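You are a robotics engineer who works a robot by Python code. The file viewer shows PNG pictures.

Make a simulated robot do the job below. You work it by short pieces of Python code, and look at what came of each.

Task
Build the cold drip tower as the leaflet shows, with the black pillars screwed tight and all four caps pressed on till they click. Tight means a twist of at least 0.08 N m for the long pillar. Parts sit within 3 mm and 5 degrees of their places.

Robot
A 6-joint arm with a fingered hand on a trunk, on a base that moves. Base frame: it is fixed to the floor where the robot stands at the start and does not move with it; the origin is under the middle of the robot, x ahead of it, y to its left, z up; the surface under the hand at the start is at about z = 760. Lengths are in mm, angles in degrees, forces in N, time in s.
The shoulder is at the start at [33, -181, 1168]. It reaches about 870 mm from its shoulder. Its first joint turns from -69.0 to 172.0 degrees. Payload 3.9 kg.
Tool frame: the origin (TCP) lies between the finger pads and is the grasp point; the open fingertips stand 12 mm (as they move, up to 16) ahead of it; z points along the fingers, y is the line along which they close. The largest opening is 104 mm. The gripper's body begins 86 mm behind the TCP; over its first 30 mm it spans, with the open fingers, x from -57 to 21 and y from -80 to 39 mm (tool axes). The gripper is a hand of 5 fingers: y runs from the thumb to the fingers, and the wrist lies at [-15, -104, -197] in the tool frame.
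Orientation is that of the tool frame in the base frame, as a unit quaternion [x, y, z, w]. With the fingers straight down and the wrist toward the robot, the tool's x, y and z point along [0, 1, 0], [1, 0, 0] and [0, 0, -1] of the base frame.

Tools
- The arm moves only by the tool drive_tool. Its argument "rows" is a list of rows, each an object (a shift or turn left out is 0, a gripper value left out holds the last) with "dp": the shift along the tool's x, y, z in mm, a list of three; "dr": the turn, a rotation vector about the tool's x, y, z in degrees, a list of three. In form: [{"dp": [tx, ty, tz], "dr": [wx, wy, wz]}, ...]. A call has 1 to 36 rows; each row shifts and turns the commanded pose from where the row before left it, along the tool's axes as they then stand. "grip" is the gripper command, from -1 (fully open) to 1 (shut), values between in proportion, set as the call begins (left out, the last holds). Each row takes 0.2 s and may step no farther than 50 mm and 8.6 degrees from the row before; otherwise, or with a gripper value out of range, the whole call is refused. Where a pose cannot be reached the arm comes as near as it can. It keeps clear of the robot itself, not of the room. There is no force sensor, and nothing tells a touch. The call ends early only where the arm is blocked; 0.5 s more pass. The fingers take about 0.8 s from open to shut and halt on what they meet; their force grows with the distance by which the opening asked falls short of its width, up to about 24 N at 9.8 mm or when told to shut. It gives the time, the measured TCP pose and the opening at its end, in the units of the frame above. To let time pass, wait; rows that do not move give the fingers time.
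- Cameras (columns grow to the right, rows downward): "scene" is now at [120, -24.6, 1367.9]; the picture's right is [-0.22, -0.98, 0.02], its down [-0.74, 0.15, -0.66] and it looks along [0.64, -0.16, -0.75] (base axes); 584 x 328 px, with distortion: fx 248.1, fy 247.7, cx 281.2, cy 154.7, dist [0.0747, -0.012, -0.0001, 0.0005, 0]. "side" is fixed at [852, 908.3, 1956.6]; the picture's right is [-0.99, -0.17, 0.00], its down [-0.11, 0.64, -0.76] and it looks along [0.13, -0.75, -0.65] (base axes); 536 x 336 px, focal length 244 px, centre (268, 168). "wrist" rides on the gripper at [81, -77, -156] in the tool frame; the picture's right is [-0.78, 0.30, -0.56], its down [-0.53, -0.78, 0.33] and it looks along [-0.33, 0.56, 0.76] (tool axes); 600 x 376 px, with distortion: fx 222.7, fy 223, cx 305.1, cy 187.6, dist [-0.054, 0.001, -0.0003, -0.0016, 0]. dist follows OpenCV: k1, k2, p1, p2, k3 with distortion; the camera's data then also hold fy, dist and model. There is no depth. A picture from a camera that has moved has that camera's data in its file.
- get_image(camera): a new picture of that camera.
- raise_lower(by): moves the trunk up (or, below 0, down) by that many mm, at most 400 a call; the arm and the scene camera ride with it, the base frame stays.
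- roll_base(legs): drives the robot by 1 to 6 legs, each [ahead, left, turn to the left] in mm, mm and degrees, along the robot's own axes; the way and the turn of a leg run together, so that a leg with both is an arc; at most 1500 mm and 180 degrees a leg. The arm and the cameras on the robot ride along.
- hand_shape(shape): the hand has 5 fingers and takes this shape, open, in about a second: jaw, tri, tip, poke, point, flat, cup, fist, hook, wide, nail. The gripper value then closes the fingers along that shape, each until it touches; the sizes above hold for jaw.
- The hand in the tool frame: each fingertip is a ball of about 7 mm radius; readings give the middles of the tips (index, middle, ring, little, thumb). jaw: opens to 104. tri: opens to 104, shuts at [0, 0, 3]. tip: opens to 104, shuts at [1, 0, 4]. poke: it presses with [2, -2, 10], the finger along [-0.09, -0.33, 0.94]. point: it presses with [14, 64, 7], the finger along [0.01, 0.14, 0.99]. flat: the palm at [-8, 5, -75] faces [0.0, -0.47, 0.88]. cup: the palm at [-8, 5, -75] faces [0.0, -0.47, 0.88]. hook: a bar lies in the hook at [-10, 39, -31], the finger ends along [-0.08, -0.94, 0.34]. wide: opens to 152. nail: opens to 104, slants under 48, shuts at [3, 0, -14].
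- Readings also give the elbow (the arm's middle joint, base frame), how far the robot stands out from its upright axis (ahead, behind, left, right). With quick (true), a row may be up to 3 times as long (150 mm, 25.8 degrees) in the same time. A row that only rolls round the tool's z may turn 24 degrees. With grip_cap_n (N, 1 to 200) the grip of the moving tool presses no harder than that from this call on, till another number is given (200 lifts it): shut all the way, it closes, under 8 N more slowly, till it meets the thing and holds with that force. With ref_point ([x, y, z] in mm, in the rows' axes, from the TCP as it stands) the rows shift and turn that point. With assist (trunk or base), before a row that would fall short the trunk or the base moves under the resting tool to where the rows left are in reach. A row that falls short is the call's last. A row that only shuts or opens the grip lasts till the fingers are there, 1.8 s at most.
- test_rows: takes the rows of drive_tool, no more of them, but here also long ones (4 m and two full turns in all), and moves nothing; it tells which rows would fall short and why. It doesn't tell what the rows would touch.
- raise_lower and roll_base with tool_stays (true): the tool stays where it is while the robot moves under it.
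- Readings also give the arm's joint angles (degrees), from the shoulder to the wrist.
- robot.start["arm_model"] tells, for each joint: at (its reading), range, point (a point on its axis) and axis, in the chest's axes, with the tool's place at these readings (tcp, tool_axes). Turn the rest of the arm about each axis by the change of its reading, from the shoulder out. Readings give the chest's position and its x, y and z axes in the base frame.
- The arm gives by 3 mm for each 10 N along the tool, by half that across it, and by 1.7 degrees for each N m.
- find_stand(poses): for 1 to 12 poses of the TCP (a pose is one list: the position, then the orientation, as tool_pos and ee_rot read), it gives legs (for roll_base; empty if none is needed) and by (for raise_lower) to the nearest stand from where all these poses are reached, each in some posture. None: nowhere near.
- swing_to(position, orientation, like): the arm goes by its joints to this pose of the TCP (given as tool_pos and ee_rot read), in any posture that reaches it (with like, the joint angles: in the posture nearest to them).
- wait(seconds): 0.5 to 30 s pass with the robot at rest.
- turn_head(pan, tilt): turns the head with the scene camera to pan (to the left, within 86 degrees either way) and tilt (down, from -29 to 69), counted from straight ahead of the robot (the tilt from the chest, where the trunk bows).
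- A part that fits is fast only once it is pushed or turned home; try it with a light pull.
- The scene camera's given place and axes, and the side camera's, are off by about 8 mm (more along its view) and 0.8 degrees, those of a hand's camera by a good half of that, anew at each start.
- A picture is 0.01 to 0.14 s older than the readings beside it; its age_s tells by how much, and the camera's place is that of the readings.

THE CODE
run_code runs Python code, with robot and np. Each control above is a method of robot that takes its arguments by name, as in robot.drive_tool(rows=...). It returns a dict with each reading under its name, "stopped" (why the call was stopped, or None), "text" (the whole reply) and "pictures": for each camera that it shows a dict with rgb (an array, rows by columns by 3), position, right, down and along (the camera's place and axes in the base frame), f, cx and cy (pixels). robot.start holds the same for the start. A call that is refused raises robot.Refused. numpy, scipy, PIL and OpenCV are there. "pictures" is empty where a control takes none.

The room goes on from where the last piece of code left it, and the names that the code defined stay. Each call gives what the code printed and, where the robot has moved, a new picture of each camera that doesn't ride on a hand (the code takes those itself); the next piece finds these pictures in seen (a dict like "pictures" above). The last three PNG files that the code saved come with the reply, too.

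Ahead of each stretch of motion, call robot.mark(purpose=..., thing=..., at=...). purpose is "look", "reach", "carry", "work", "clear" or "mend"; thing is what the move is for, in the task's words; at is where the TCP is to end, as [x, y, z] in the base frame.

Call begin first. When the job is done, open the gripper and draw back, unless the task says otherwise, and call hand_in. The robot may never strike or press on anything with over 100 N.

Request:
begin()

```text
The code runs in /workdir/runs/start0.
time: 0.0
tool_pos: [380.6, -255.8, 937.5]
ee_rot: [0.707, 0.708, 0.0, 0.0]
opening: 103.6
shape: jaw
fingertips: [[5.9, 57.6, 2.1], [-11.0, 58.7, 4.1], [-28.4, 58.7, 0.9], [-43.5, 57.0, -19.1], [0.0, -58.7, 2.1]]
joint angles: [15.2, 67.8, 0.0, 133.9, -124.1, 84.8, -139.9]
elbow: [87.2, -488.6, 1050.1]
trunk travel left (down, up): [-275.0, 182.0]
robot x, y, heading: [-3.5, -2.0, -0.0]
stands out: [457.0, 284.0, 284.0, 571.0]
chest position: [-4.8, -3.3, 1170.7]
chest axes: [[0.996, 0.0003, -0.0888], [0.0, 1.0, 0.0034], [0.0888, -0.0034, 0.996]]
head pan, tilt: [-12.7, 43.8]
at 0 s; pictures: scene, side
```

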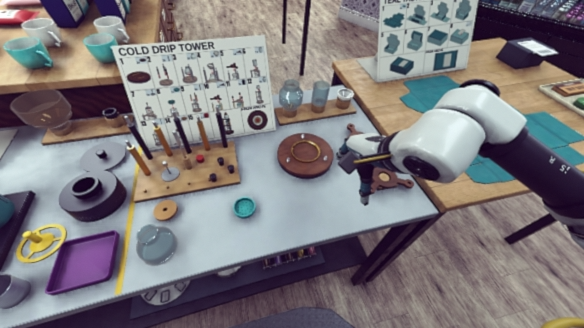

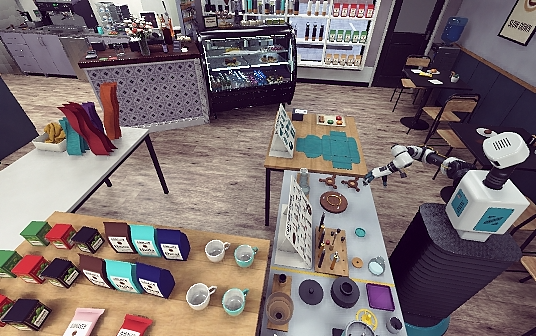

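```python
import numpy as np, cv2, os, json
from PIL import Image
print(os.getcwd())
print({k:(v if k!='pictures' else list(v.keys())) for k,v in robot.start.items()})
P=robot.start['pictures']
def save(name,rgb,scale=1,crop=None):
    im=Image.fromarray(np.asarray(rgb).astype(np.uint8))
    if crop: im=im.crop(crop)
    if scale!=1: im=im.resize((int(im.width*scale),int(im.height*scale)),Image.LANCZOS)
    im.save(name)
for k,p in P.items():
    print(k,{a:b for a,b in p.items() if a!='rgb'})
w=robot.get_image(camera='wrist')
print(w.keys()); print(w['text'])
save('w0.png',w['pictures']['wrist']['rgb'],2)
save('s0.png',P['scene']['rgb'],3)
save('s0l.png',P['scene']['rgb'],7,(105,30,285,160))
```

```text
/workdir/runs/start0
{'stopped': None, 'text': 'time: 0.0\ntool_pos: [380.6, -255.8, 937.5]\nee_rot: [0.707, 0.708, 0.0, 0.0]\nopening: 103.6\nshape: jaw\nfingertips: [[5.9, 57.6, 2.1], [-11.0, 58.7, 4.1], [-28.4, 58.7, 0.9], [-43.5, 57.0, -19.1], [0.0, -58.7, 2.1]]\njoint angles: [15.2, 67.8, 0.0, 133.9, -124.1, 84.8, -139.9]\nelbow: [87.2, -488.6, 1050.1]\ntrunk travel left (down, up): [-275.0, 182.0]\nrobot x, y, heading: [-3.5, -2.0, -0.0]\nstands out: [457.0, 284.0, 284.0, 571.0]\nchest position: [-4.8, -3.3, 1170.7]\nchest axes: [[0.996, 0.0003, -0.0888], [0.0, 1.0, 0.0034], [0.0888, -0.0034, 0.996]]\nhead pan, tilt: [-12.7, 43.8]', 'time': 0.0, 'tool_pos': [380.6, -255.8, 937.5], 'ee_rot': [0.707, 0.708, 0.0, 0.0], 'opening': 103.6, 'shape': 'jaw', 'fingertips': [[5.9, 57.6, 2.1], [-11.0, 58.7, 4.1], [-28.4, 58.7, 0.9], [-43.5, 57.0, -19.1], [0.0, -58.7, 2.1]], 'joint angles': [15.2, 67.8, 0.0, 133.9, -124.1, 84.8, -139.9], 'elbow': [87.2, -488.6, 1050.1], 'trunk travel left (down, up)': [-275.0, 182.0], 'robot x, y, heading': [-3.5, -2.0, -0.0], 'stands out': [457.0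, 284.0, 284.0, 571.0], 'chest position': [-4.8, -3.3, 1170.7], 'chest axes': [[0.996, 0.0003, -0.0888], [0.0, 1.0, 0.0034], [0.0888, -0.0034, 0.996]], 'head pan, tilt': [-12.7, 43.8], 'pictures': ['scene', 'wrist', 'side'], 'arm_model': {'at': [15.15, 67.79, 0.0, 133.92, -124.08, 84.77, -139.9], 'range': [[-66.0, 170.0], [-23.0, 147.0], [0.0, 0.0], [2.0, 144.0], [-164.0, 164.0], [-115.0, 115.0], [-172.0, 172.0]], 'point': [[39.1, -107.6, 1.4], [39.1, -177.3, 1.6], [48.9, -269.3, -34.3], [100.6, -484.1, -110.2], [183.5, -441.6, -69.9], [283.1, -261.9, -6.3], [320.0, -262.1, -47.1]], 'axis': [[-0.0003, -1.0, 0.0034], [-0.9651, -0.0006, -0.262], [0.0, 0.0, 0.0], [-0.2427, -0.3748, 0.8948], [0.6266, 0.6436, 0.4396], [-0.4774, 0.7627, -0.4362], [0.6705, -0.0045, -0.7419]], 'slides': [False, False, False, False, False, False, False], 'tcp': [404.7, -248.0, -193.5], 'tool_axes': [[0.0005, 1.0, -0.0057], [0.996, 0.0, 0.0891], [0.0891, -0.0057, -0.996]]}}
scene {'position': array([ 120. ,  -24.6, 1367.9]), 'right': array([-0.2198, -0.9754,  0.0162]), 'down': array([-0.7366,  0.155 , -0.6583]), 'along': array([ 0.6396, -0.1566, -0.7526]), 'f': 248.1, 'cx': 281.2, 'cy': 154.7, 'fy': 247.7, 'dist': array([ 0.0747, -0.012 , -0.0001,  0.0005,  0.    ]), 'model': 'radial', 'age_s': 0.036}
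wrist {'position': array([ 302.3, -174.3, 1094.9]), 'right': array([ 0.2962, -0.7765,  0.5561]), 'down': array([-0.7773, -0.5344, -0.3321]), 'along': array([ 0.5551, -0.3339, -0.7618]), 'f': 222.7, 'cx': 305.1, 'cy': 187.6, 'fy': 223.0, 'dist': array([-0.054 ,  0.001 , -0.0003, -0.0016,  0.    ]), 'model': 'radial', 'age_s': 0.043}
side {'position': array([ 852. ,  908.3, 1956.6]), 'right': array([-0.9853, -0.1708,  0.    ]), 'down': array([-0.1103,  0.6364, -0.7635]), 'along': array([ 0.1304, -0.7522, -0.6459]), 'f': 244.0, 'cx': 268.0, 'cy': 168.0, 'age_s': 0.125}
dict_keys(['stopped', 'text', 'taken', 'pictures'])
taken
at 0 s; pictures: w0.png, s0.png, s0l.png
```

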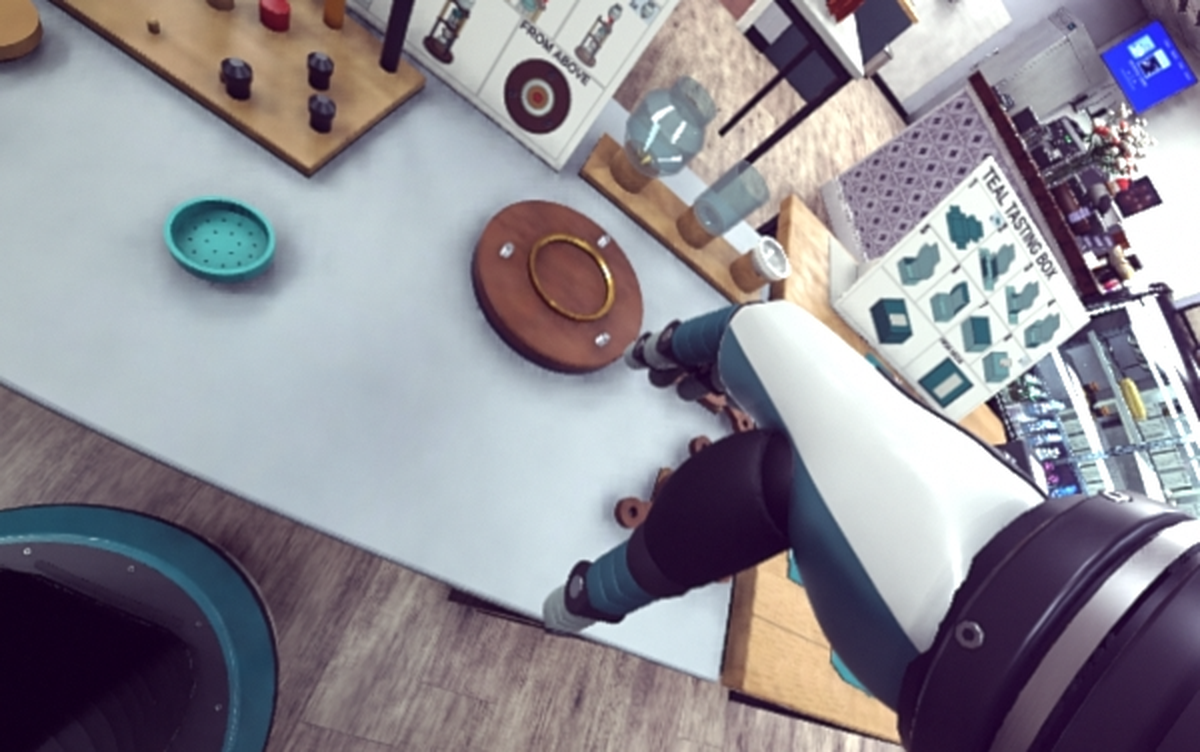

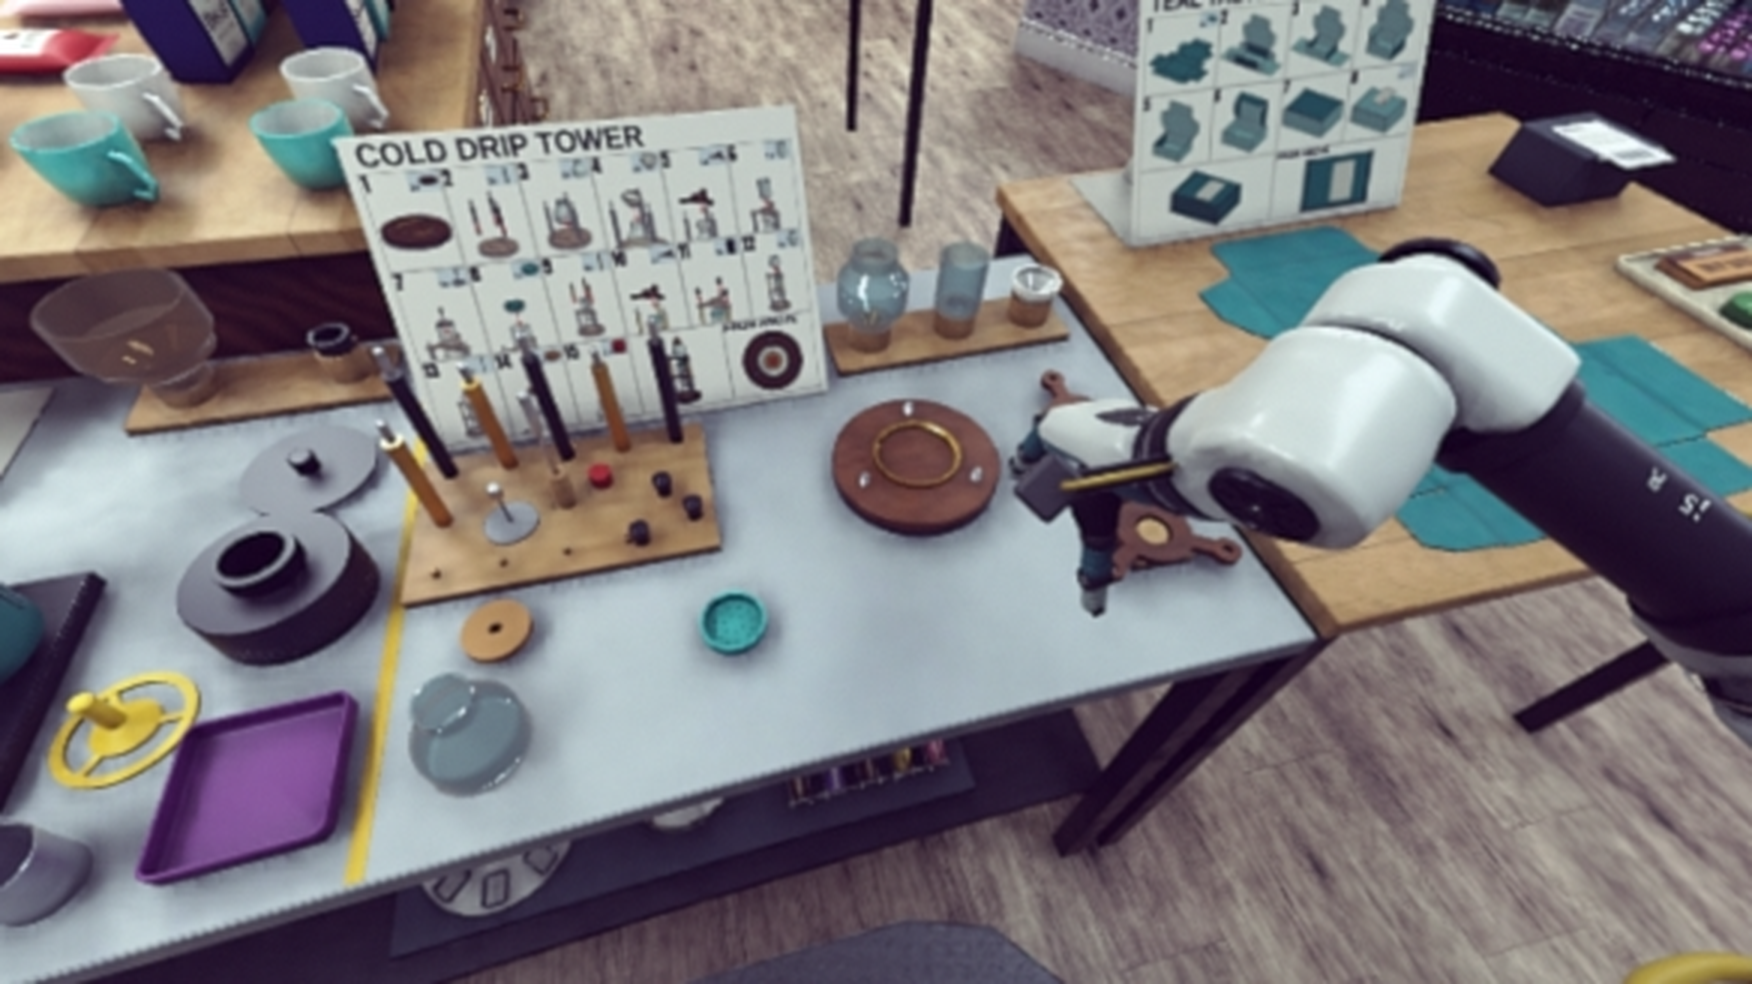

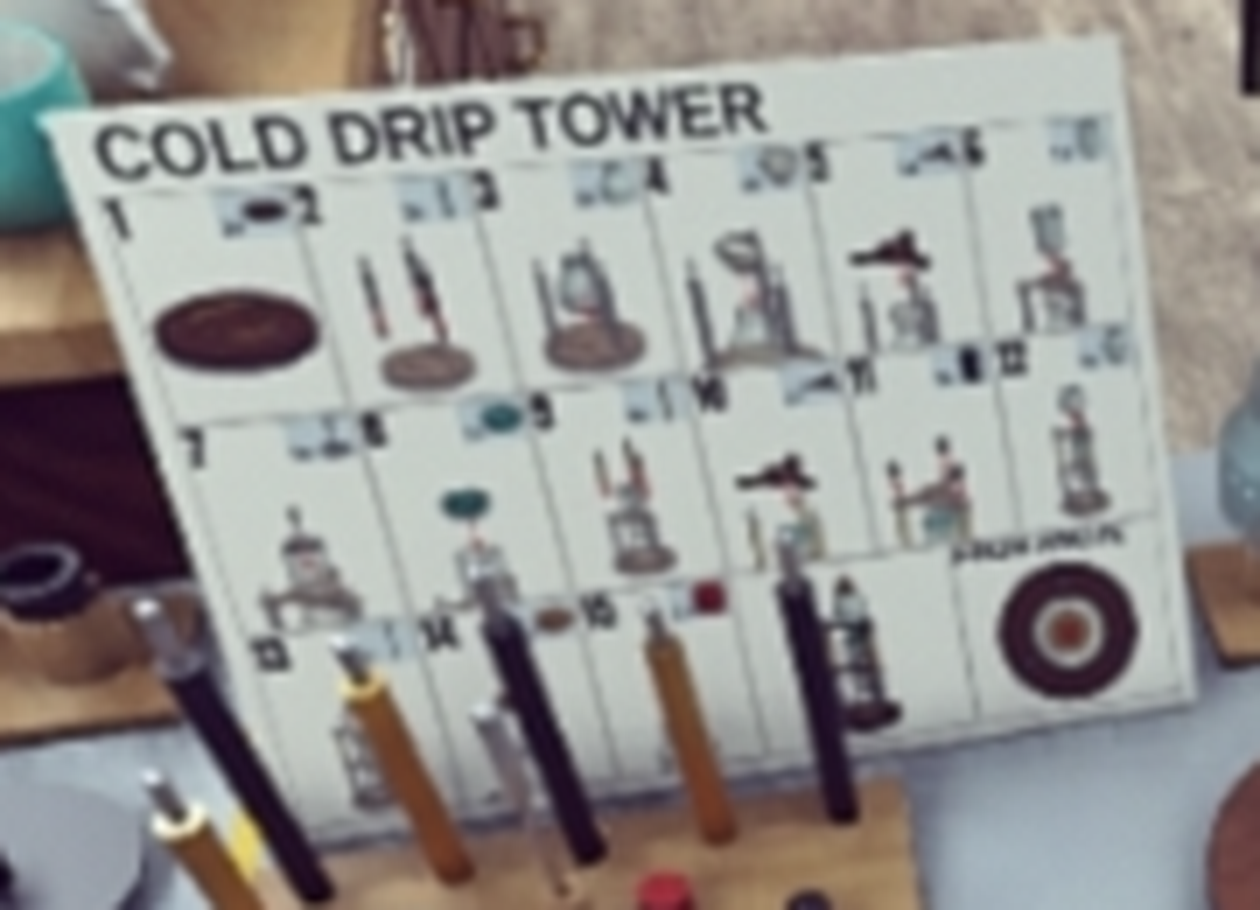

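```python
from scipy.spatial.transform import Rotation as Rot
from scipy.optimize import least_squares
np.set_printoptions(precision=2,suppress=True,linewidth=160)
def camR(p): 
    M=np.array([p['right'],p['down'],p['along']],float).T
    U,_,Vt=np.linalg.svd(M); return U@Vt
def camK(p): return np.array([[p['f'],0,p['cx']],[0,p.get('fy',p['f']),p['cy']],[0,0,1.]])
def camD(p): return np.array(p.get('dist',np.zeros(5)),float)
def ray(p,uv):
    n=cv2.undistortPointsIter(np.array(uv,float).reshape(-1,1,2),camK(p),camD(p),None,None,(cv2.TERM_CRITERIA_COUNT|cv2.TERM_CRITERIA_EPS,50,1e-9)).reshape(-1,2)
    d=np.c_[n,np.ones(len(n))]@camR(p).T
    d/=np.linalg.norm(d,axis=1,keepdims=True)
    return d[0] if np.ndim(uv)==1 else d
def onz(p,uv,z):
    d=ray(p,uv); o=np.array(p['position'],float)
    if d.ndim==1: return o+d*(z-o[2])/d[2]
    return o+d*((z-o[2])/d[:,2])[:,None]
def proj(p,X):
    X=np.array(X,float); one=X.ndim==1
    Xc=(X.reshape(-1,3)-p['position'])@camR(p)
    uv,_=cv2.projectPoints(Xc,np.zeros(3),np.zeros(3),camK(p),camD(p))
    uv=uv.reshape(-1,2); return uv[0] if one else uv
def tri(obs):
    A=np.zeros((3,3));b=np.zeros(3)
    for p,uv in obs:
        d=ray(p,uv);M=np.eye(3)-np.outer(d,d);A+=M;b+=M@np.array(p['position'],float)
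    X=np.linalg.solve(A,b)
    return X,[np.round(proj(p,X)-np.array(uv),1) for p,uv in obs]
S0=P['scene'];W0=P['wrist'];D0=P['side']
pts={'leaf BL':(149,150),'leaf BR':(276,130),'base':(305,156),'teal':(244,208),'lid':(165,210),'carafe':(157,245),'rack c1':(134,202),'rack c2':(240,183),'rack c3':(234,142),'bulb':(289,113),'cyl':(318,110),'funnel':(343,105),'plate1':(385,177),'edge1':(118,294),'edge2':(438,213),'p1':(147,174),'p2':(150,158),'p3':(169,154),'p4':(188,152),'p5':(207,149),'p6':(225,146)}
for k,v in pts.items(): print(k,onz(S0,v,760))
save('d0.png',D0['rgb'],6,(260,150,420,336))
save('s0a.png',S0['rgb'],7,(115,105,285,275))
save('s0b.png',S0['rgb'],7,(265,70,435,215))
```

```text
leaf BL [743.67 260.08 760.  ]
leaf BR [ 754.68 -158.71  760.  ]
base [ 615.26 -225.46  760.  ]
teal [469.18  -9.56 760.  ]
lid [509.3  194.68 760.  ]
carafe [416.41 204.61 760.  ]
rack c1 [552.67 275.61 760.  ]
rack c2 [553.5   -8.06 760.  ]
rack c3 [725.35  -7.3  760.  ]
bulb [ 836.82 -226.67  760.  ]
cyl [ 831.44 -340.65  760.  ]
funnel [ 840.57 -446.48  760.  ]
plate1 [ 485.34 -436.83  760.  ]
edge1 [327.61 269.91 760.  ]
edge2 [ 349.09 -514.23  760.  ]
p1 [644.3  254.58 760.  ]
p2 [707.71 253.33 760.  ]
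p3 [713.22 198.44 760.  ]
p4 [709.95 140.95 760.  ]
p5 [711.05  81.68 760.  ]
p6 [712.79  23.6  760.  ]
at 0 s; pictures: d0.png, s0a.png, s0b.png
```

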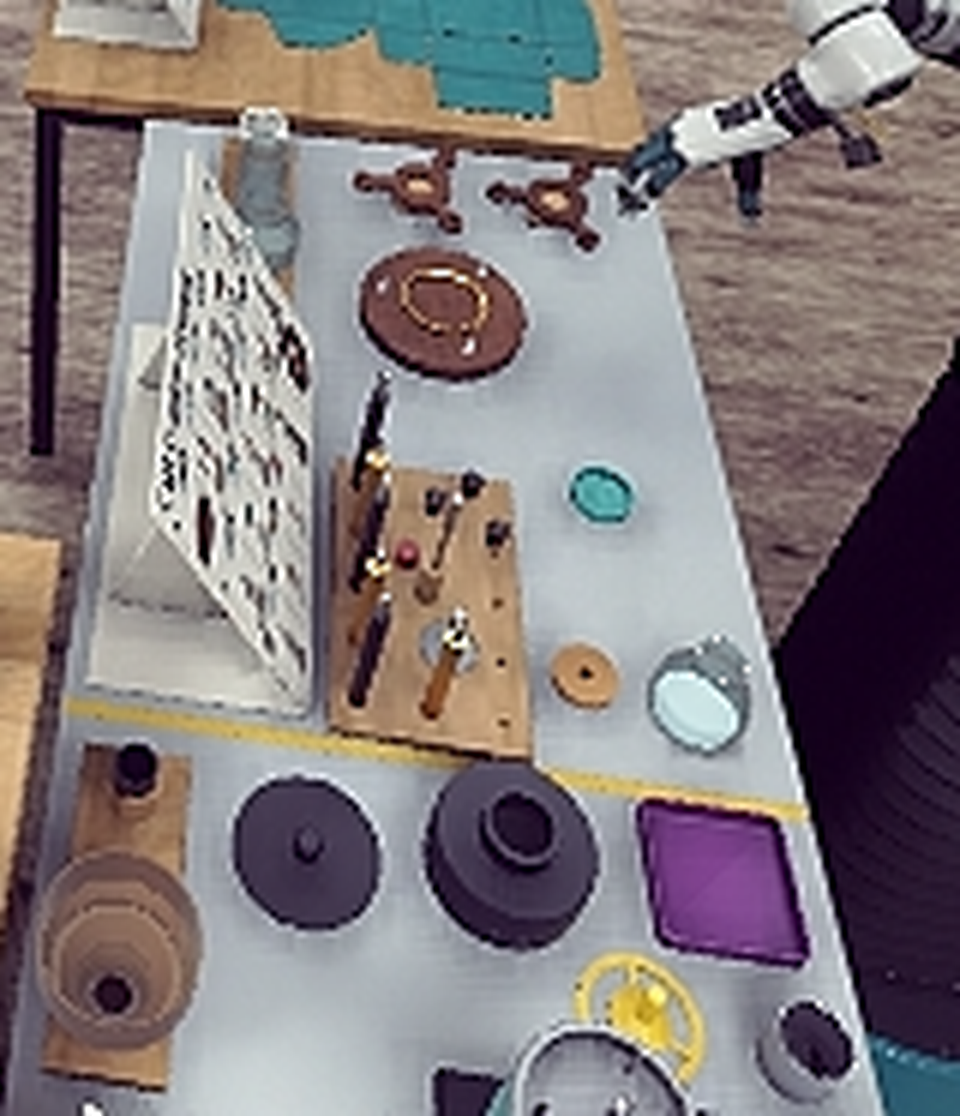

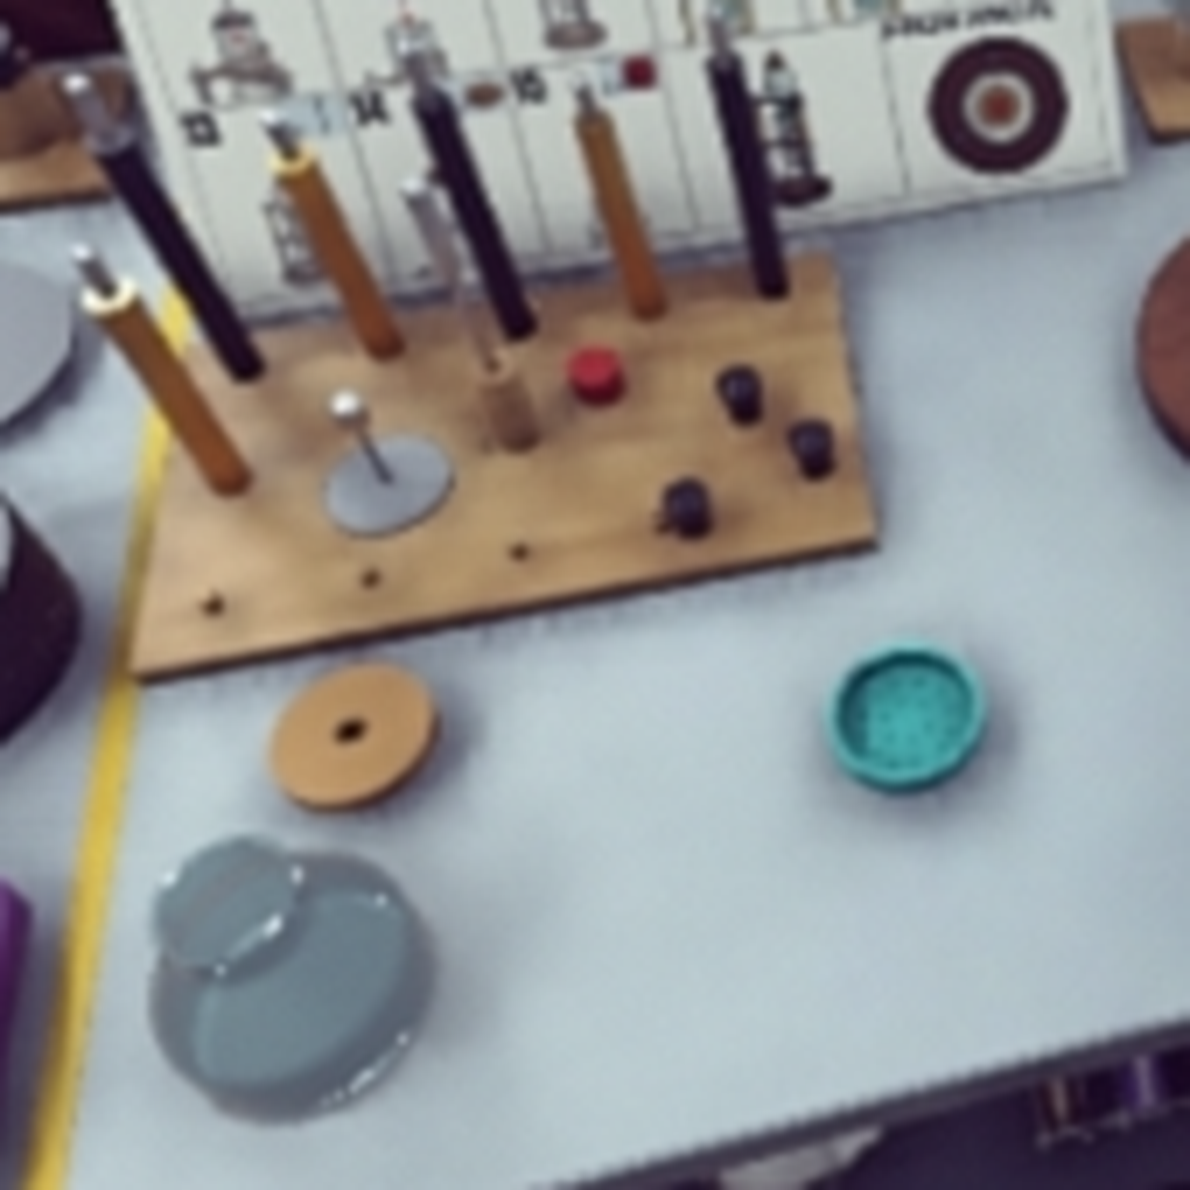

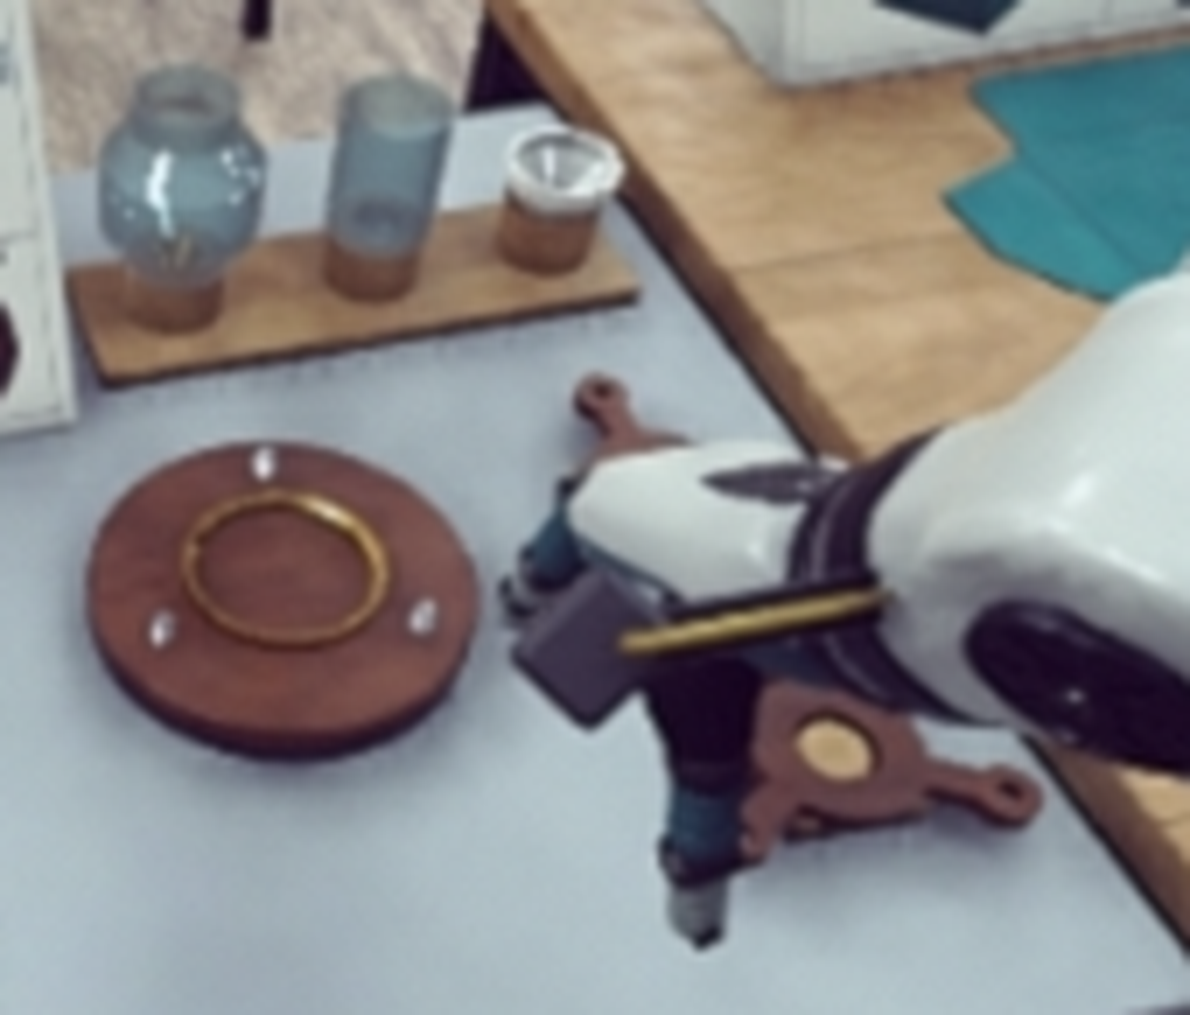

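```python
import time
AM=robot.start['arm_model']
Jat=np.array(AM['at']);Jpt=np.array(AM['point']);Jax=np.array(AM['axis']);Jrg=np.array(AM['range'])
T0p=np.array(AM['tcp']);T0R=np.array(AM['tool_axes']).T
U,_,Vt=np.linalg.svd(T0R);T0R=U@Vt
JI=[0,1,3,4,5,6]
def fk_chest(q,links=False):
    R=np.eye(3);t=np.zeros(3);L=[]
    for i in JI:
        a=Jax[i]/np.linalg.norm(Jax[i]);Ri=Rot.from_rotvec(a*np.radians(q[i]-Jat[i])).as_matrix()
        L.append(R@Jpt[i]+t)
        t=t+R@(Jpt[i]-Ri@Jpt[i]);R=R@Ri
    if links: return R@T0p+t,R@T0R,np.array(L)
    return R@T0p+t,R@T0R
def chest(st):
    C=np.array(st['chest axes']).T;U,_,Vt=np.linalg.svd(C);return np.array(st['chest position'],float),U@Vt
def fk(q,ch,links=False):
    r=fk_chest(q,True);cp,C=ch
    if links: return cp+C@r[0],C@r[1],cp+r[2]@C.T
    return cp+C@r[0],C@r[1]
st=robot.start
print(fk(st['joint angles'],chest(st),True))
def ik(p,R,ch,q0):
    q0=np.array(q0,float)
    def f(x):
        q=q0.copy();q[JI]=x;pp,RR=fk(q,ch)
        return np.r_[pp-p,np.degrees(Rot.from_matrix(RR@R.T).as_rotvec())*3]
    lo=Jrg[JI,0];hi=Jrg[JI,1]
    r=least_squares(f,np.clip(q0[JI],lo+.1,hi-.1),bounds=(lo,hi),xtol=1e-5,ftol=1e-6,max_nfev=60)
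    q=q0.copy();q[JI]=r.x
    return q,np.linalg.norm(r.fun)
# heights
def sa(x,y): return (115+(x+.5)/7-.5,105+(y+.5)/7-.5)
def sb(x,y): return (265+(x+.5)/7-.5,70+(y+.5)/7-.5)
def sd(x,y): return (260+(x+.5)/6-.5,150+(y+.5)/6-.5)
def sw(x,y): return ((x+.5)/2-.5,(y+.5)/2-.5)
def height(p,uvb,uvt,zb):
    B=onz(p,uvb,zb);d=ray(p,uvt);o=p['position'];s=(B[:2]-o[:2])@d[:2]/(d[:2]@d[:2]);return B,o+s*d
for n,b,t in [('or0',(232,480),(85,255)),('bk1',(247,368),(76,88)),('or1',(385,345),(272,122)),('bk2',(519,326),(410,52)),('or2',(648,308),(582,90)),('bk3',(772,286),(715,15)),('rod',(517,435),(415,187))]:
    print(n,*height(S0,sa(*b),sa(*t),768))
print(tri([(S0,(112,46)),(D0,sd(150,518))]))
print(tri([(S0,(264,35)),(D0,sd(187,150))]))
for a,b,c in [((263,460),(603,240),(381,285)),((161,627),(506,248),(468,343)),((423,614),(601,338),(484,270))]:
    print(tri([(S0,sb(*a)),(W0,sw(*b)),(D0,sd(*c))]))
```

```text
(array([ 381.36, -250.79,  941.43]), array([[ 0.,  1.,  0.],
       [ 1., -0., -0.],
       [-0.,  0., -1.]]), array([[  34.27, -110.89, 1168.26],
       [  34.29, -180.59, 1168.22],
       [  85.71, -487.01, 1050.45],
       [ 171.85, -444.65, 1083.43],
       [ 276.74, -265.17, 1138.59],
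       [ 309.89, -265.27, 1094.69]]))
or0 [640.26 249.33 768.  ] [640.39 249.08 902.47]
bk1 [703.71 250.47 768.  ] [703.46 251.   928.12]
or1 [705.68 193.84 768.  ] [705.49 194.35 900.47]
bk2 [705.5  136.66 768.  ] [705.66 136.11 926.29]
or2 [705.09  79.78 768.  ] [705.25  78.91 898.47]
bk3 [707.68  23.23 768.  ] [707.84  21.2  925.82]
rod [640.49 136.41 768.  ] [640.98 134.82 914.49]
(array([ 888.39,  270.21, 1025.71]), [array([-0.4,  0.5]), array([-0.2, -0.4])])
(array([ 902.74, -150.07, 1021.71]), [array([-0.6,  1. ]), array([-0.1, -0.6])])
(array([ 685.66, -242.12,  774.37]), [array([2.1, 1.8]), array([-1.7, -4. ]), array([-0.4, -0.4])])
(array([ 594.19, -168.13,  775.06]), [array([2. , 1.6]), array([-0.4, -4.1]), array([-0.2,  0.2])])
(array([ 572.85, -283.73,  775.96]), [array([2.3, 2.5]), array([-1.5, -5. ]), array([-0.3, -0.5])])
at 0 s; pictures: none, as the robot has not moved
```

```python
def Rz(a): return Rot.from_euler('z',a,degrees=True).as_matrix()
RD=np.array([[0,1,0],[1,0,0],[0,0,-1.]]).T
def Rdown(yaw,tilt=0):
    # yaw: direction of tool y in the base (deg from +x); tilt: fingers lean forward (about tool x)
    return Rz(yaw)@RD@Rot.from_euler('x',-tilt,degrees=True).as_matrix()
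print(Rdown(0,20))
ch0=chest(st);b0=np.array([-3.5,-2,0])
def stand(x,y,h,dz=0):
    R=Rz(h);return R@(ch0[0]-b0)+np.array([x,y,dz]),R@ch0[1]
# fast numeric IK
def jac(q,ch):
    R=np.eye(3);t=np.zeros(3);A=[];Pp=[]
    for i in JI:
        a=Jax[i]/np.linalg.norm(Jax[i]);th=np.radians(q[i]-Jat[i])
        K=np.array([[0,-a[2],a[1]],[a[2],0,-a[0]],[-a[1],a[0],0]]);Ri=np.eye(3)+np.sin(th)*K+(1-np.cos(th))*K@K
        A.append(R@a);Pp.append(R@Jpt[i]+t)
        t=t+R@(Jpt[i]-Ri@Jpt[i]);R=R@Ri
    p=R@T0p+t;RR=R@T0R;A=np.array(A);Pp=np.array(Pp)
    J=np.vstack([ch[1]@np.cross(A,p-Pp).T,200*ch[1]@A.T])
    return ch[0]+ch[1]@p,ch[1]@RR,J
def ikf(p,R,ch,q0,n=40):
    q=np.array(q0,float)
    for k in range(n):
        pp,RR,J=jac(q,ch)
        e=np.r_[p-pp,200*cv2.Rodrigues(R@RR.T)[0].ravel()]
        en=np.linalg.norm(e)
        if en<0.05: break
        if en>100: e*=100/en
        dq=np.degrees(np.linalg.solve(J.T@J+(25 if en>5 else 1)*np.eye(6),J.T@e))
        q[JI]=np.clip(q[JI]+dq,Jrg[JI,0],Jrg[JI,1])
    return q,en
q0=np.array(st['joint angles'])
def yawrange(p,ch,tilt=0,yc=0,qs=None):
    q,e=ikf(np.array(p,float),Rdown(yc,tilt),ch,q0 if qs is None else qs,80)
    if e>1: return None
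    out=[]
    for s in(-1,1):
        qq=q.copy();y=yc
        while abs(y-yc)<200:
            q2,e=ikf(np.array(p,float),Rdown(y+s*10,tilt),ch,qq,15)
            if e>1: break
            qq=q2;y+=s*10
        out.append(y)
    return out
studs=[(684,-240),(593,-167),(572,-282)]
for S in [(0,0,0,0),(0,0,30,0),(10,0,45,0),(10,-50,45,0),(10,0,60,0),(10,50,30,0),(10,50,45,0),(10,100,45,0),(10,0,45,100),(10,0,45,-100)]:
    ch=stand(*S)
    print(S,'studs',[yawrange((*s,925),ch) for s in studs],'rack',[yawrange((705,y,905),ch,yc=20) for y in(22,136,250)],'far',[yawrange((830,y,860),ch,yc=-10) for y in(-226,-340,-446)])
```

```text
[[ 0.    0.94  0.34]
 [ 1.    0.    0.  ]
 [ 0.    0.34 -0.94]]
(0, 0, 0, 0) studs [None, None, None] rack [None, None, None] far [None, None, None]
(0, 0, 30, 0) studs [[-50, 10], None, None] rack [None, None, None] far [None, None, None]
(10, 0, 45, 0) studs [None, None, None] rack [[-20, 30], [10, 30], None] far [[-50, -10], None, None]
(10, -50, 45, 0) studs [None, None, None] rack [[0, 30], [20, 20], None] far [[-40, 0], None, None]
(10, 0, 60, 0) studs [None, None, None] rack [None, [-90, 30], [10, 40]] far [None, None, None]
(10, 50, 30, 0) studs [None, None, None] rack [None, None, None] far [None, None, None]
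(10, 50, 45, 0) studs [None, None, None] rack [[-110, 30], [0, 30], None] far [None, None, None]
(10, 100, 45, 0) studs [None, None, None] rack [None, [-10, 30], [20, 30]] far [None, None, None]
(10, 0, 45, 100) studs [None, None, None] rack [[-10, 30], [20, 20], None] far [None, None, None]
(10, 0, 45, -100) studs [None, None, None] rack [[-20, 30], [10, 20], None] far [None, None, None]
at 0 s; pictures: none, as the robot has not moved
```

```python
rng=np.random.default_rng(0)
def iksols(p,R,ch,n=30):
    sols=[]
    for k in range(n):
        qs=q0.copy();qs[JI]=rng.uniform(Jrg[JI,0],Jrg[JI,1])
        q,e=ikf(np.array(p,float),R,ch,qs,60)
        if e<0.5 and all(np.abs(q-s).max()>3 for s in sols): sols.append(q)
    return sols
for S in [(0,0,0,0),(10,0,45,0)]:
  ch=stand(*S)
  for yaw in(-90,-60,-30,0,30,60,90):
    print(S,yaw,[np.round(s).astype(int).tolist() for s in iksols((593,-167,925),Rdown(yaw),ch)])
print(robot.test_rows(rows=[{'dp':[89,213,12]}])['text'])
print(robot.test_rows(rows=[{'dp':[277,325,-50]}])['text'])
```

```text
(0, 0, 0, 0) -90 [[56, -19, 0, 61, -53, -114, 83]]
(0, 0, 0, 0) -60 [[46, -8, 0, 97, 138, 112, -142], [48, -20, 0, 78, -51, -101, 52]]
(0, 0, 0, 0) -30 [[43, -18, 0, 91, -36, -96, 22], [42, 2, 0, 102, 163, 106, -160]]
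(0, 0, 0, 0) 0 [[42, -11, 0, 99, -11, -99, -2]]
(0, 0, 0, 0) 30 [[44, -1, 0, 99, 17, -104, -20], [45, 17, 0, 88, -145, 94, 156]]
(0, 0, 0, 0) 60 [[52, 18, 0, 71, -132, 100, 125], [50, 5, 0, 89, 39, -110, -41]]
(0, 0, 0, 0) 90 [[62, 15, 0, 51, -132, 111, 94]]
(10, 0, 45, 0) -90 []
(10, 0, 45, 0) -60 []
(10, 0, 45, 0) -30 []
(10, 0, 45, 0) 0 []
(10, 0, 45, 0) 30 []
(10, 0, 45, 0) 60 []
(10, 0, 45, 0) 90 []
would fall short: row 1 (row 1: joint 6 at its end (1 is at the shoulder); short by 67.0 mm and 1.0 degrees; another posture of the arm reaches the last pose; with assist the robot looks for a place from which the rows are in reach)
fingertips at the last pose, as now bent (base frame): [[652.0, -158.0, 925.0], [653.0, -175.0, 924.0], [653.0, -192.0, 928.0], [651.0, -207.0, 947.0], [535.0, -164.0, 926.0]]
would fall short: row 1 (row 1: joint 4, 5, 6 at its end (1 is at the shoulder); short by 277.0 mm and 1.0 degrees; no clear posture reaches the last pose from here; it does with the base 0.0 mm ahead and 100.0 to the left; it does with the tool turned by [30.0, 0.0, 0.0] degrees about the base axes; with assist the robot looks for a place from which the rows are in reach)
fingertips at the last pose, as now bent (base frame): [[764.0, 30.0, 987.0], [765.0, 13.0, 986.0], [765.0, -4.0, 990.0], [763.0, -19.0, 1009.0], [647.0, 24.0, 988.0]]
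at 0 s; pictures: scene, side
```

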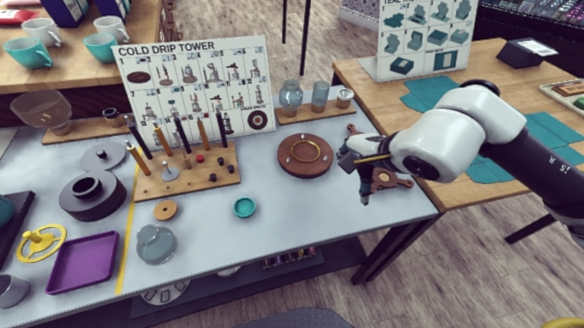

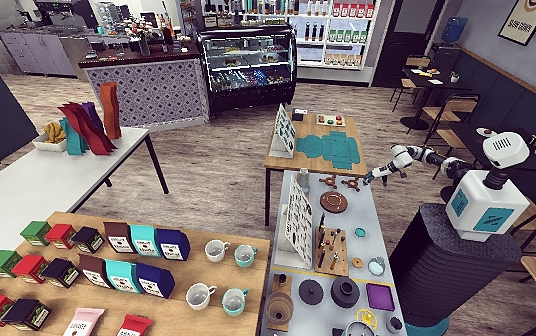

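```python
AX=[Jax[i]/np.linalg.norm(Jax[i]) for i in JI]
KK=[np.array([[0,-a[2],a[1]],[a[2],0,-a[0]],[-a[1],a[0],0]]) for a in AX]
LO=Jrg[JI,0];HI=Jrg[JI,1]
def bfk(Q):
    N=len(Q);R=np.tile(np.eye(3),(N,1,1));t=np.zeros((N,3));A=np.zeros((N,6,3));Pp=np.zeros((N,6,3))
    for k,i in enumerate(JI):
        th=np.radians(Q[:,k]-Jat[i])[:,None,None]
        Ri=np.eye(3)+np.sin(th)*KK[k]+(1-np.cos(th))*(KK[k]@KK[k])
        A[:,k]=R@AX[k];Pp[:,k]=R@Jpt[i]+t
        t=t+np.einsum('nij,nj->ni',R,Jpt[i]-Ri@Jpt[i]);R=R@Ri
    p=R@T0p+t
    return p,R@T0R,A,Pp
def bik(Pt,Rt,Q0,n=50,margin=0):
    # chest frame
    Q=Q0.copy()
    for it in range(n):
        p,R,A,Pp=bfk(Q)
        e=np.c_[Pt-p,200*Rot.from_matrix(Rt@R.transpose(0,2,1)).as_rotvec()]
        en=np.linalg.norm(e,axis=1)
        if en.max()<0.05: break
        J=np.concatenate([np.cross(A,p[:,None]-Pp),200*A],2).transpose(0,2,1)
        e=e*np.minimum(1,100/np.maximum(en,1e-9))[:,None]
        lam=np.where(en>5,50,2)[:,None,None]
        dq=np.degrees(np.linalg.solve(J.transpose(0,2,1)@J+lam*np.eye(6),np.einsum('nji,nj->ni',J,e)[...,None])[...,0])
        Q=np.clip(Q+dq,LO+margin,HI-margin)
    return Q,en
def tochest(Pw,Rw,ch):
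    return (np.atleast_2d(Pw)-ch[0])@ch[1],ch[1].T@np.array(Rw).reshape(-1,3,3)
seedsB=np.array([[45,0,90,0,-95,0],[40,40,90,40,-80,-30],[60,20,50,-40,-80,40],[30,70,110,60,-85,30],[70,-10,40,0,-80,0]],float)
seedsA=np.array([[15,68,134,-124,85,-140],[45,17,88,-145,94,150],[46,-8,97,138,100,-142],[60,15,51,-120,90,90],[50,40,70,-100,60,-140]],float)
def reach(Pw,Rw,ch,seeds,margin=2):
    Pc,Rc=tochest(Pw,Rw,ch);N=len(Pc);best=np.full((N,6),np.nan)
    for s in seeds:
        idx=np.where(np.isnan(best[:,0]))[0]
        if not len(idx): break
        Q,e=bik(Pc[idx],Rc[idx],np.tile(s,(len(idx),1)),45,margin)
        ok=(e<0.5)&(np.sign(Q[:,4])==np.sign(s[4]));best[idx[ok]]=Q[ok]
    return best
yaws=np.arange(-120,151,15)
def ymap(ch,z,xs,ys,seeds,tilt=0):
    Pw=np.array([[x,y,z] for x in xs for y in ys for a in yaws],float)
    Rw=np.array([Rdown(a,tilt) for a in yaws]*(len(xs)*len(ys)))
    ok=~np.isnan(reach(Pw,Rw,ch,seeds)[:,0]).reshape(len(xs),len(ys),-1)
    print('z',z,' y:',ys)
    for i,x in enumerate(xs):
        print(x,' '.join(''.join(('0' if a==0 else '#') if o else '.' for o,a in zip(ok[i,j],yaws)) for j in range(len(ys))))
t=time.time()
for z in(925,800,1100):
    print('B');ymap(ch0,z,[400,500,600,680,740],[200,50,-100,-250,-400,-550],seedsB)
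print('A');ymap(ch0,925,[400,500,600,680,740],[200,50,-100,-250,-400,-550],seedsA)
print(time.time()-t)
```

```text
B
z 925  y: [200, 50, -100, -250, -400, -550]
400 ................... ................... ................... ....##.....####.... ..####.......##.... ##..........##.....
500 ................... ................... ..........#........ ...#####0####...... ....####0#####..... .#######0####......
600 ................... ..............##... .........#####..... ..######0#####..... ########0#####..... .#######0#.........
680 ................... ............#...... ...#..##0#####..... ..######0####...... ...#####0##........ ...................
740 ................... ................... ......##0##........ .....###0##........ ......##........... ...................
B
z 800  y: [200, 50, -100, -250, -400, -550]
400 ................... ................... ...........##...... ..######0######.... ..######...####.... #####.....####.....
500 ................... ................... ..........####..... ..######0######.... .#######0######.... ########0###.......
600 ................... .............##.... ........0#######... ########0######.... .#######0####...... ..######0..........
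680 ................... ...........#....... ....####0####...... ...#####0###....... ....####0#......... ...................
740 ................... ................... .......#0#......... ......##0#......... ................... ...................
B
z 1100  y: [200, 50, -100, -250, -400, -550]
400 ................... ................... ................... ..........###...... ....##......##..... ...#.......##......
500 ................... ................... ................... ................... .........##........ .....###0##........
600 ................... ................... ................... ................... ....####0##........ ..######0#.........
680 ................... ...........##...... ....####0####...... ...#####0####...... ...#####0#......... ...................
740 ................... ................... ......##0##........ .....###0#......... ................... ...................
A
z 925  y: [200, 50, -100, -250, -400, -550]
400 ................... ................... ...........##...... .......#0#.######.. ....##.......##.... ..##........##.....
500 ................... ............##..... ..........####..... .......#0.####..... .....###.#####..... ....###.0####......
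600 ................... ............####... ....###...#######.. ....#....#######... ......#.0####...... .#.....#0#.........
680 ................... ............#...... ...####...####..... ..####...####...... ..##....0##........ ...................
740 ................... ................... .....##...#........ ....##...#......... ................... ...................
4.705734968185425
at 0 s; pictures: none, as the robot has not moved
```

```python
yaws=np.arange(-120,151,15)
for z in(910,850,780,730):
    print('B');ymap(ch0,z,[520,570,620,670,700],[50,-25,-100,-175,-250,-325,-400,-475],seedsB)
print(robot.find_stand(poses=[[705,22,905,0.707,0.707,0,0],[705,136,905,0.707,0.707,0,0],[684,-240,915,0.707,0.707,0,0]]))
print(robot.find_stand(poses=[[705,250,905,0.707,0.707,0,0],[593,-167,915,0.707,0.707,0,0]]))
print(robot.find_stand(poses=[[835,-446,830,0.707,0.707,0,0]]))
```

```text
B
z 910  y: [50, -25, -100, -175, -250, -325, -400, -475]
520 ................... ................... ..........#........ .......#0###....... ...#####0####...... ...#####0#####..... ...#####0#####..... ..######0####......
570 ................... ............##..... .........####...... ...#####0####...... ...#####0####...... ..######0#####..... ..######0#####..... ########0####......
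620 .............###... ...........#####... ........0######.... #.######0######.... .#######0######.... ########0#####..... .#######0####...... .#######0##........
670 ............##..... ..........####..... ......##0#####..... ..######0#####..... ..######0####...... ..######0###....... ..######0##........ ...#####0#.........
700 ...........#....... .........####...... ....####0####...... ...#####0####...... ...#####0###....... ...#####0##........ ....####0#......... .....###...........
B
z 850  y: [50, -25, -100, -175, -250, -325, -400, -475]
520 ................... .............#..... ..........###...... .......#0#####..... ..######0#####..... ..######0#####..... ..######0#####..... .#######0#####.....
570 ...............##.. ............###.... .........#####..... ..######0#####..... ..######0#####..... .#######0#####..... ########0#####..... ########0####......
620 .............##.... ...........#####... ........0#######... .#######0######.... ########0######.... .#######0#####..... .#######0####...... ..######0##........
670 ............#...... .........#####..... ...#..##0#####..... ...#####0#####..... ..######0####...... ..######0###....... ...#####0##........ ...#####0..........
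700 ...........#....... .........####...... ....####0####...... ....####0####...... ...#####0###....... ....####0##........ ....####0#......... .....###...........
B
z 780  y: [50, -25, -100, -175, -250, -325, -400, -475]
520 ................... ............###.... .........######.... .##...##0######.... .#######0######.... .#######0######.... ########0#######... ########0####......
570 ..............##... ...........######.. ........0########.. ########0########.. ########0#######... ########0######.... ########0#####..... ########0###.......
620 ............###.... ..........#####.... .......#0######.... ..######0######.... .#######0#####..... .#######0####...... ..######0###....... ..######0#.........
670 ...........##...... .........####...... ....####0####...... ...#####0####...... ...#####0###....... ...#####0###....... ...#####0#......... ....####...........
700 ................... ........0###....... .....###0###....... ....####0###....... ....####0##........ ....####0#......... .....###0.......... ...................
B
z 730  y: [50, -25, -100, -175, -250, -325, -400, -475]
520 ...............###. ............####### .........#######... ########0#######... ########0#######..# ########0########.. ########0######.... ########0####......
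570 .............###... ...........#####... ........0#######... ########0#######... ########0######.... ########0#####..... ########0####...... .#######0##........
620 ............##..... ..........####..... ......##0#####..... ..######0#####..... ..######0#####..... ..######0####...... ..######0##........ ...#####0#.........
670 ...........#....... ........0###....... .....###0####...... ....####0###....... ....####0###....... ....####0##........ ....####0.......... ...................
700 ................... .......#0##........ ......##0##........ .....###0##........ .....###0#......... .....###0.......... ................... ...................
{'stopped': None, 'text': 'legs: [[0.0, 75.0, 0.0], [0.0, 0.0, 15.0]]\nby: -100.0', 'legs': [[0.0, 75.0, 0.0], [0.0, 0.0, 15.0]], 'by': -100.0, 'pictures': {}}
{'stopped': None, 'text': 'legs: [[0.0, 150.0, 0.0], [0.0, 0.0, 15.0]]\nby: -200.0', 'legs': [[0.0, 150.0, 0.0], [0.0, 0.0, 15.0]], 'by': -200.0, 'pictures': {}}
{'stopped': None, 'text': 'legs: [[0.0, -300.0, 0.0], [0.0, 0.0, 30.0]]\nby: -200.0', 'legs': [[0.0, -300.0, 0.0], [0.0, 0.0, 30.0]], 'by': -200.0, 'pictures': {}}
at 0 s; pictures: scene, side
```

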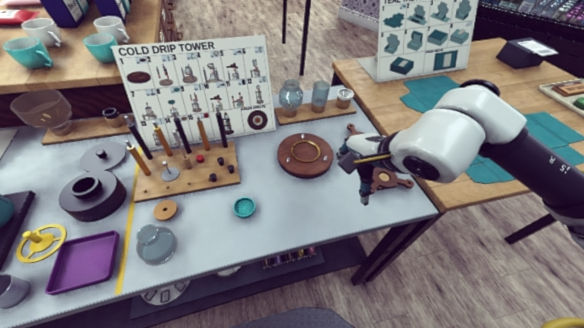

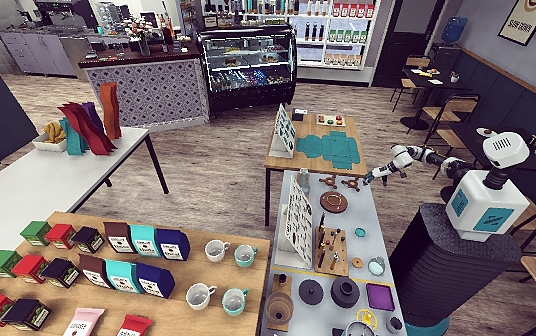

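```python
import pickle
# nominal wrist camera mount from the start reading
def quatR(q): return Rot.from_quat(q).as_matrix()
_R=quatR(st['ee_rot']);print(_R.T@camR(W0), _R.T@(W0['position']-st['tool_pos']))
print(W0['position'],repr(W0['right'].tolist()))
ch1=stand(25,240,0,0)
def q7(q6): 
    q=np.zeros(7);q[JI]=q6;return q
for p,yaw in [((690,-150,985),10),((705,22,975),10),((705,22,900),10),((705,22,900),0),((705,136,900),10),((705,250,900),30),((705,250,900),45),((705,250,950),45)]:
    print(p,yaw,reach(np.array([p],float),Rdown(yaw),ch1,seedsB))
qa=np.array(st['joint angles'])
qb=q7(reach(np.array([(690,-150,985)],float),Rdown(10),ch1,seedsB)[0])
for s in np.linspace(0,1,11):
    p,R,L=fk(qa+(qb-qa)*s,ch1,True);print(round(s,1),p,R[:,2],L[2],L[4])
yaws=np.arange(-120,151,15)
for S in [(25,240,0,0),(25,200,0,0),(25,150,0,0),(25,200,10,0),(25,240,-10,0),(25,240,0,50),(25,240,0,-50)]:
    ch=stand(*S);print(S)
    out=[]
    for p in [(684,-240,912),(593,-167,912),(572,-282,912),(705,22,905),(705,136,905),(705,250,905)]:
        ok=~np.isnan(reach(np.tile(p,(len(yaws),1)).astype(float),[Rdown(a) for a in yaws],ch,seedsB)[:,0])
        out.append(''.join(('0' if a==0 else '#') if o else '.' for o,a in zip(ok,yaws)))
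    print('  ',' '.join(out))
```

```text
[[-0.78 -0.53 -0.33]
 [ 0.3  -0.78  0.55]
 [-0.56  0.33  0.76]] [  81.61  -78.18 -157.4 ]
[ 302.3 -174.3 1094.9] [0.2962, -0.7765, 0.5561]
(690, -150, 985) 10 [[ 63.71  22.61  66.95  26.82 -91.54 -16.56]]
(705, 22, 975) 10 [[ 60.12   1.41  75.43   7.36 -93.95  -7.96]]
(705, 22, 900) 10 [[ 52.99   1.39  73.84   7.39 -85.28  -8.91]]
(705, 22, 900) 0 [[ 52.26  -0.97  74.06  -0.95 -84.27   0.26]]
(705, 136, 900) 10 [[ 52.99 -13.11  71.63  -6.9  -83.08  -4.6 ]]
(705, 250, 900) 30 [[nan nan nan nan nan nan]]
(705, 250, 900) 45 [[ 61.09 -17.95  57.63   9.2  -83.21 -31.29]]
(705, 250, 950) 45 [[ 65.12 -18.2   59.51   9.48 -88.65 -29.18]]
0.0 [409.86  -8.79 941.43] [ 0. -0. -1.] [ 114.21 -245.01 1050.45] [ 305.24  -23.17 1138.59]
0.1 [ 450.67   70.61 1013.01] [ 0.1   0.55 -0.83] [ 130.13 -234.22 1032.28] [ 327.27  -41.18 1162.34]
0.2 [ 483.91  105.43 1131.03] [ 0.16  0.92 -0.36] [ 149.14 -221.58 1016.99] [ 348.84  -64.43 1185.14]
0.3 [ 509.95   73.06 1262.02] [0.18 0.94 0.27] [ 170.71 -207.18 1005.06] [ 370.49  -92.04 1204.42]
0.4 [ 533.13  -24.08 1362.34] [0.18 0.58 0.79] [ 194.27 -191.12  996.89] [ 393.14 -122.09 1218.04]
0.5 [ 560.43 -156.3  1397.  ] [ 0.2  -0.03  0.98] [ 219.15 -173.48  992.76] [ 417.92 -151.79 1224.67]
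0.6 [ 596.71 -277.72 1355.55] [ 0.25 -0.62  0.75] [ 244.68 -154.39  992.84] [ 445.86 -177.78 1224.08]
0.7 [ 639.71 -345.61 1256.3 ] [ 0.32 -0.93  0.21] [ 270.15 -133.95  997.2 ] [ 477.57 -196.57 1217.24]
0.8 [ 678.79 -338.29 1137.08] [ 0.34 -0.85 -0.4 ] [ 294.85 -112.3  1005.79] [ 512.95 -205.06 1206.16]
0.9 [ 699.19 -262.92 1037.91] [ 0.24 -0.47 -0.85] [ 318.1   -89.57 1018.43] [ 550.98 -200.89 1193.52]
1.0 [ 690. -150.  985.] [ 0.  0. -1.] [ 339.23  -65.9  1034.85] [ 589.8  -182.87 1182.25]
(25, 240, 0, 0)
   ...#####0#......... ..######0#####..... ########0###....... ..######0####...... ...#####0#####..... ...........###.....
(25, 200, 0, 0)
   ..######0##........ ..######0#####..... .#######0#####..... ...#####0#####..... ........0#####..... ............#......
(25, 150, 0, 0)
   ..######0###....... ..######0####...... ..######0####...... ...#####0#####..... ..........####..... ...................
(25, 200, 10, 0)
   .#######0###....... ....####0#####..... ...###....####..... .#######0######.... ..######0######.... .........######....
(25, 240, -10, 0)
   ....####0.......... ########0#####..... ########0###....... ....####0###....... ..........###...... ...................
(25, 240, 0, 50)
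   ...#####0#......... ########0#####..... ########0###....... ...#####0####...... ...#####0#####..... ..........###......
(25, 240, 0, -50)
   ..######0#......... ...#####0####...... .#######0####...... ..######0####...... ...#..##0#####..... ...........###.....
at 0 s; pictures: none, as the robot has not moved
```

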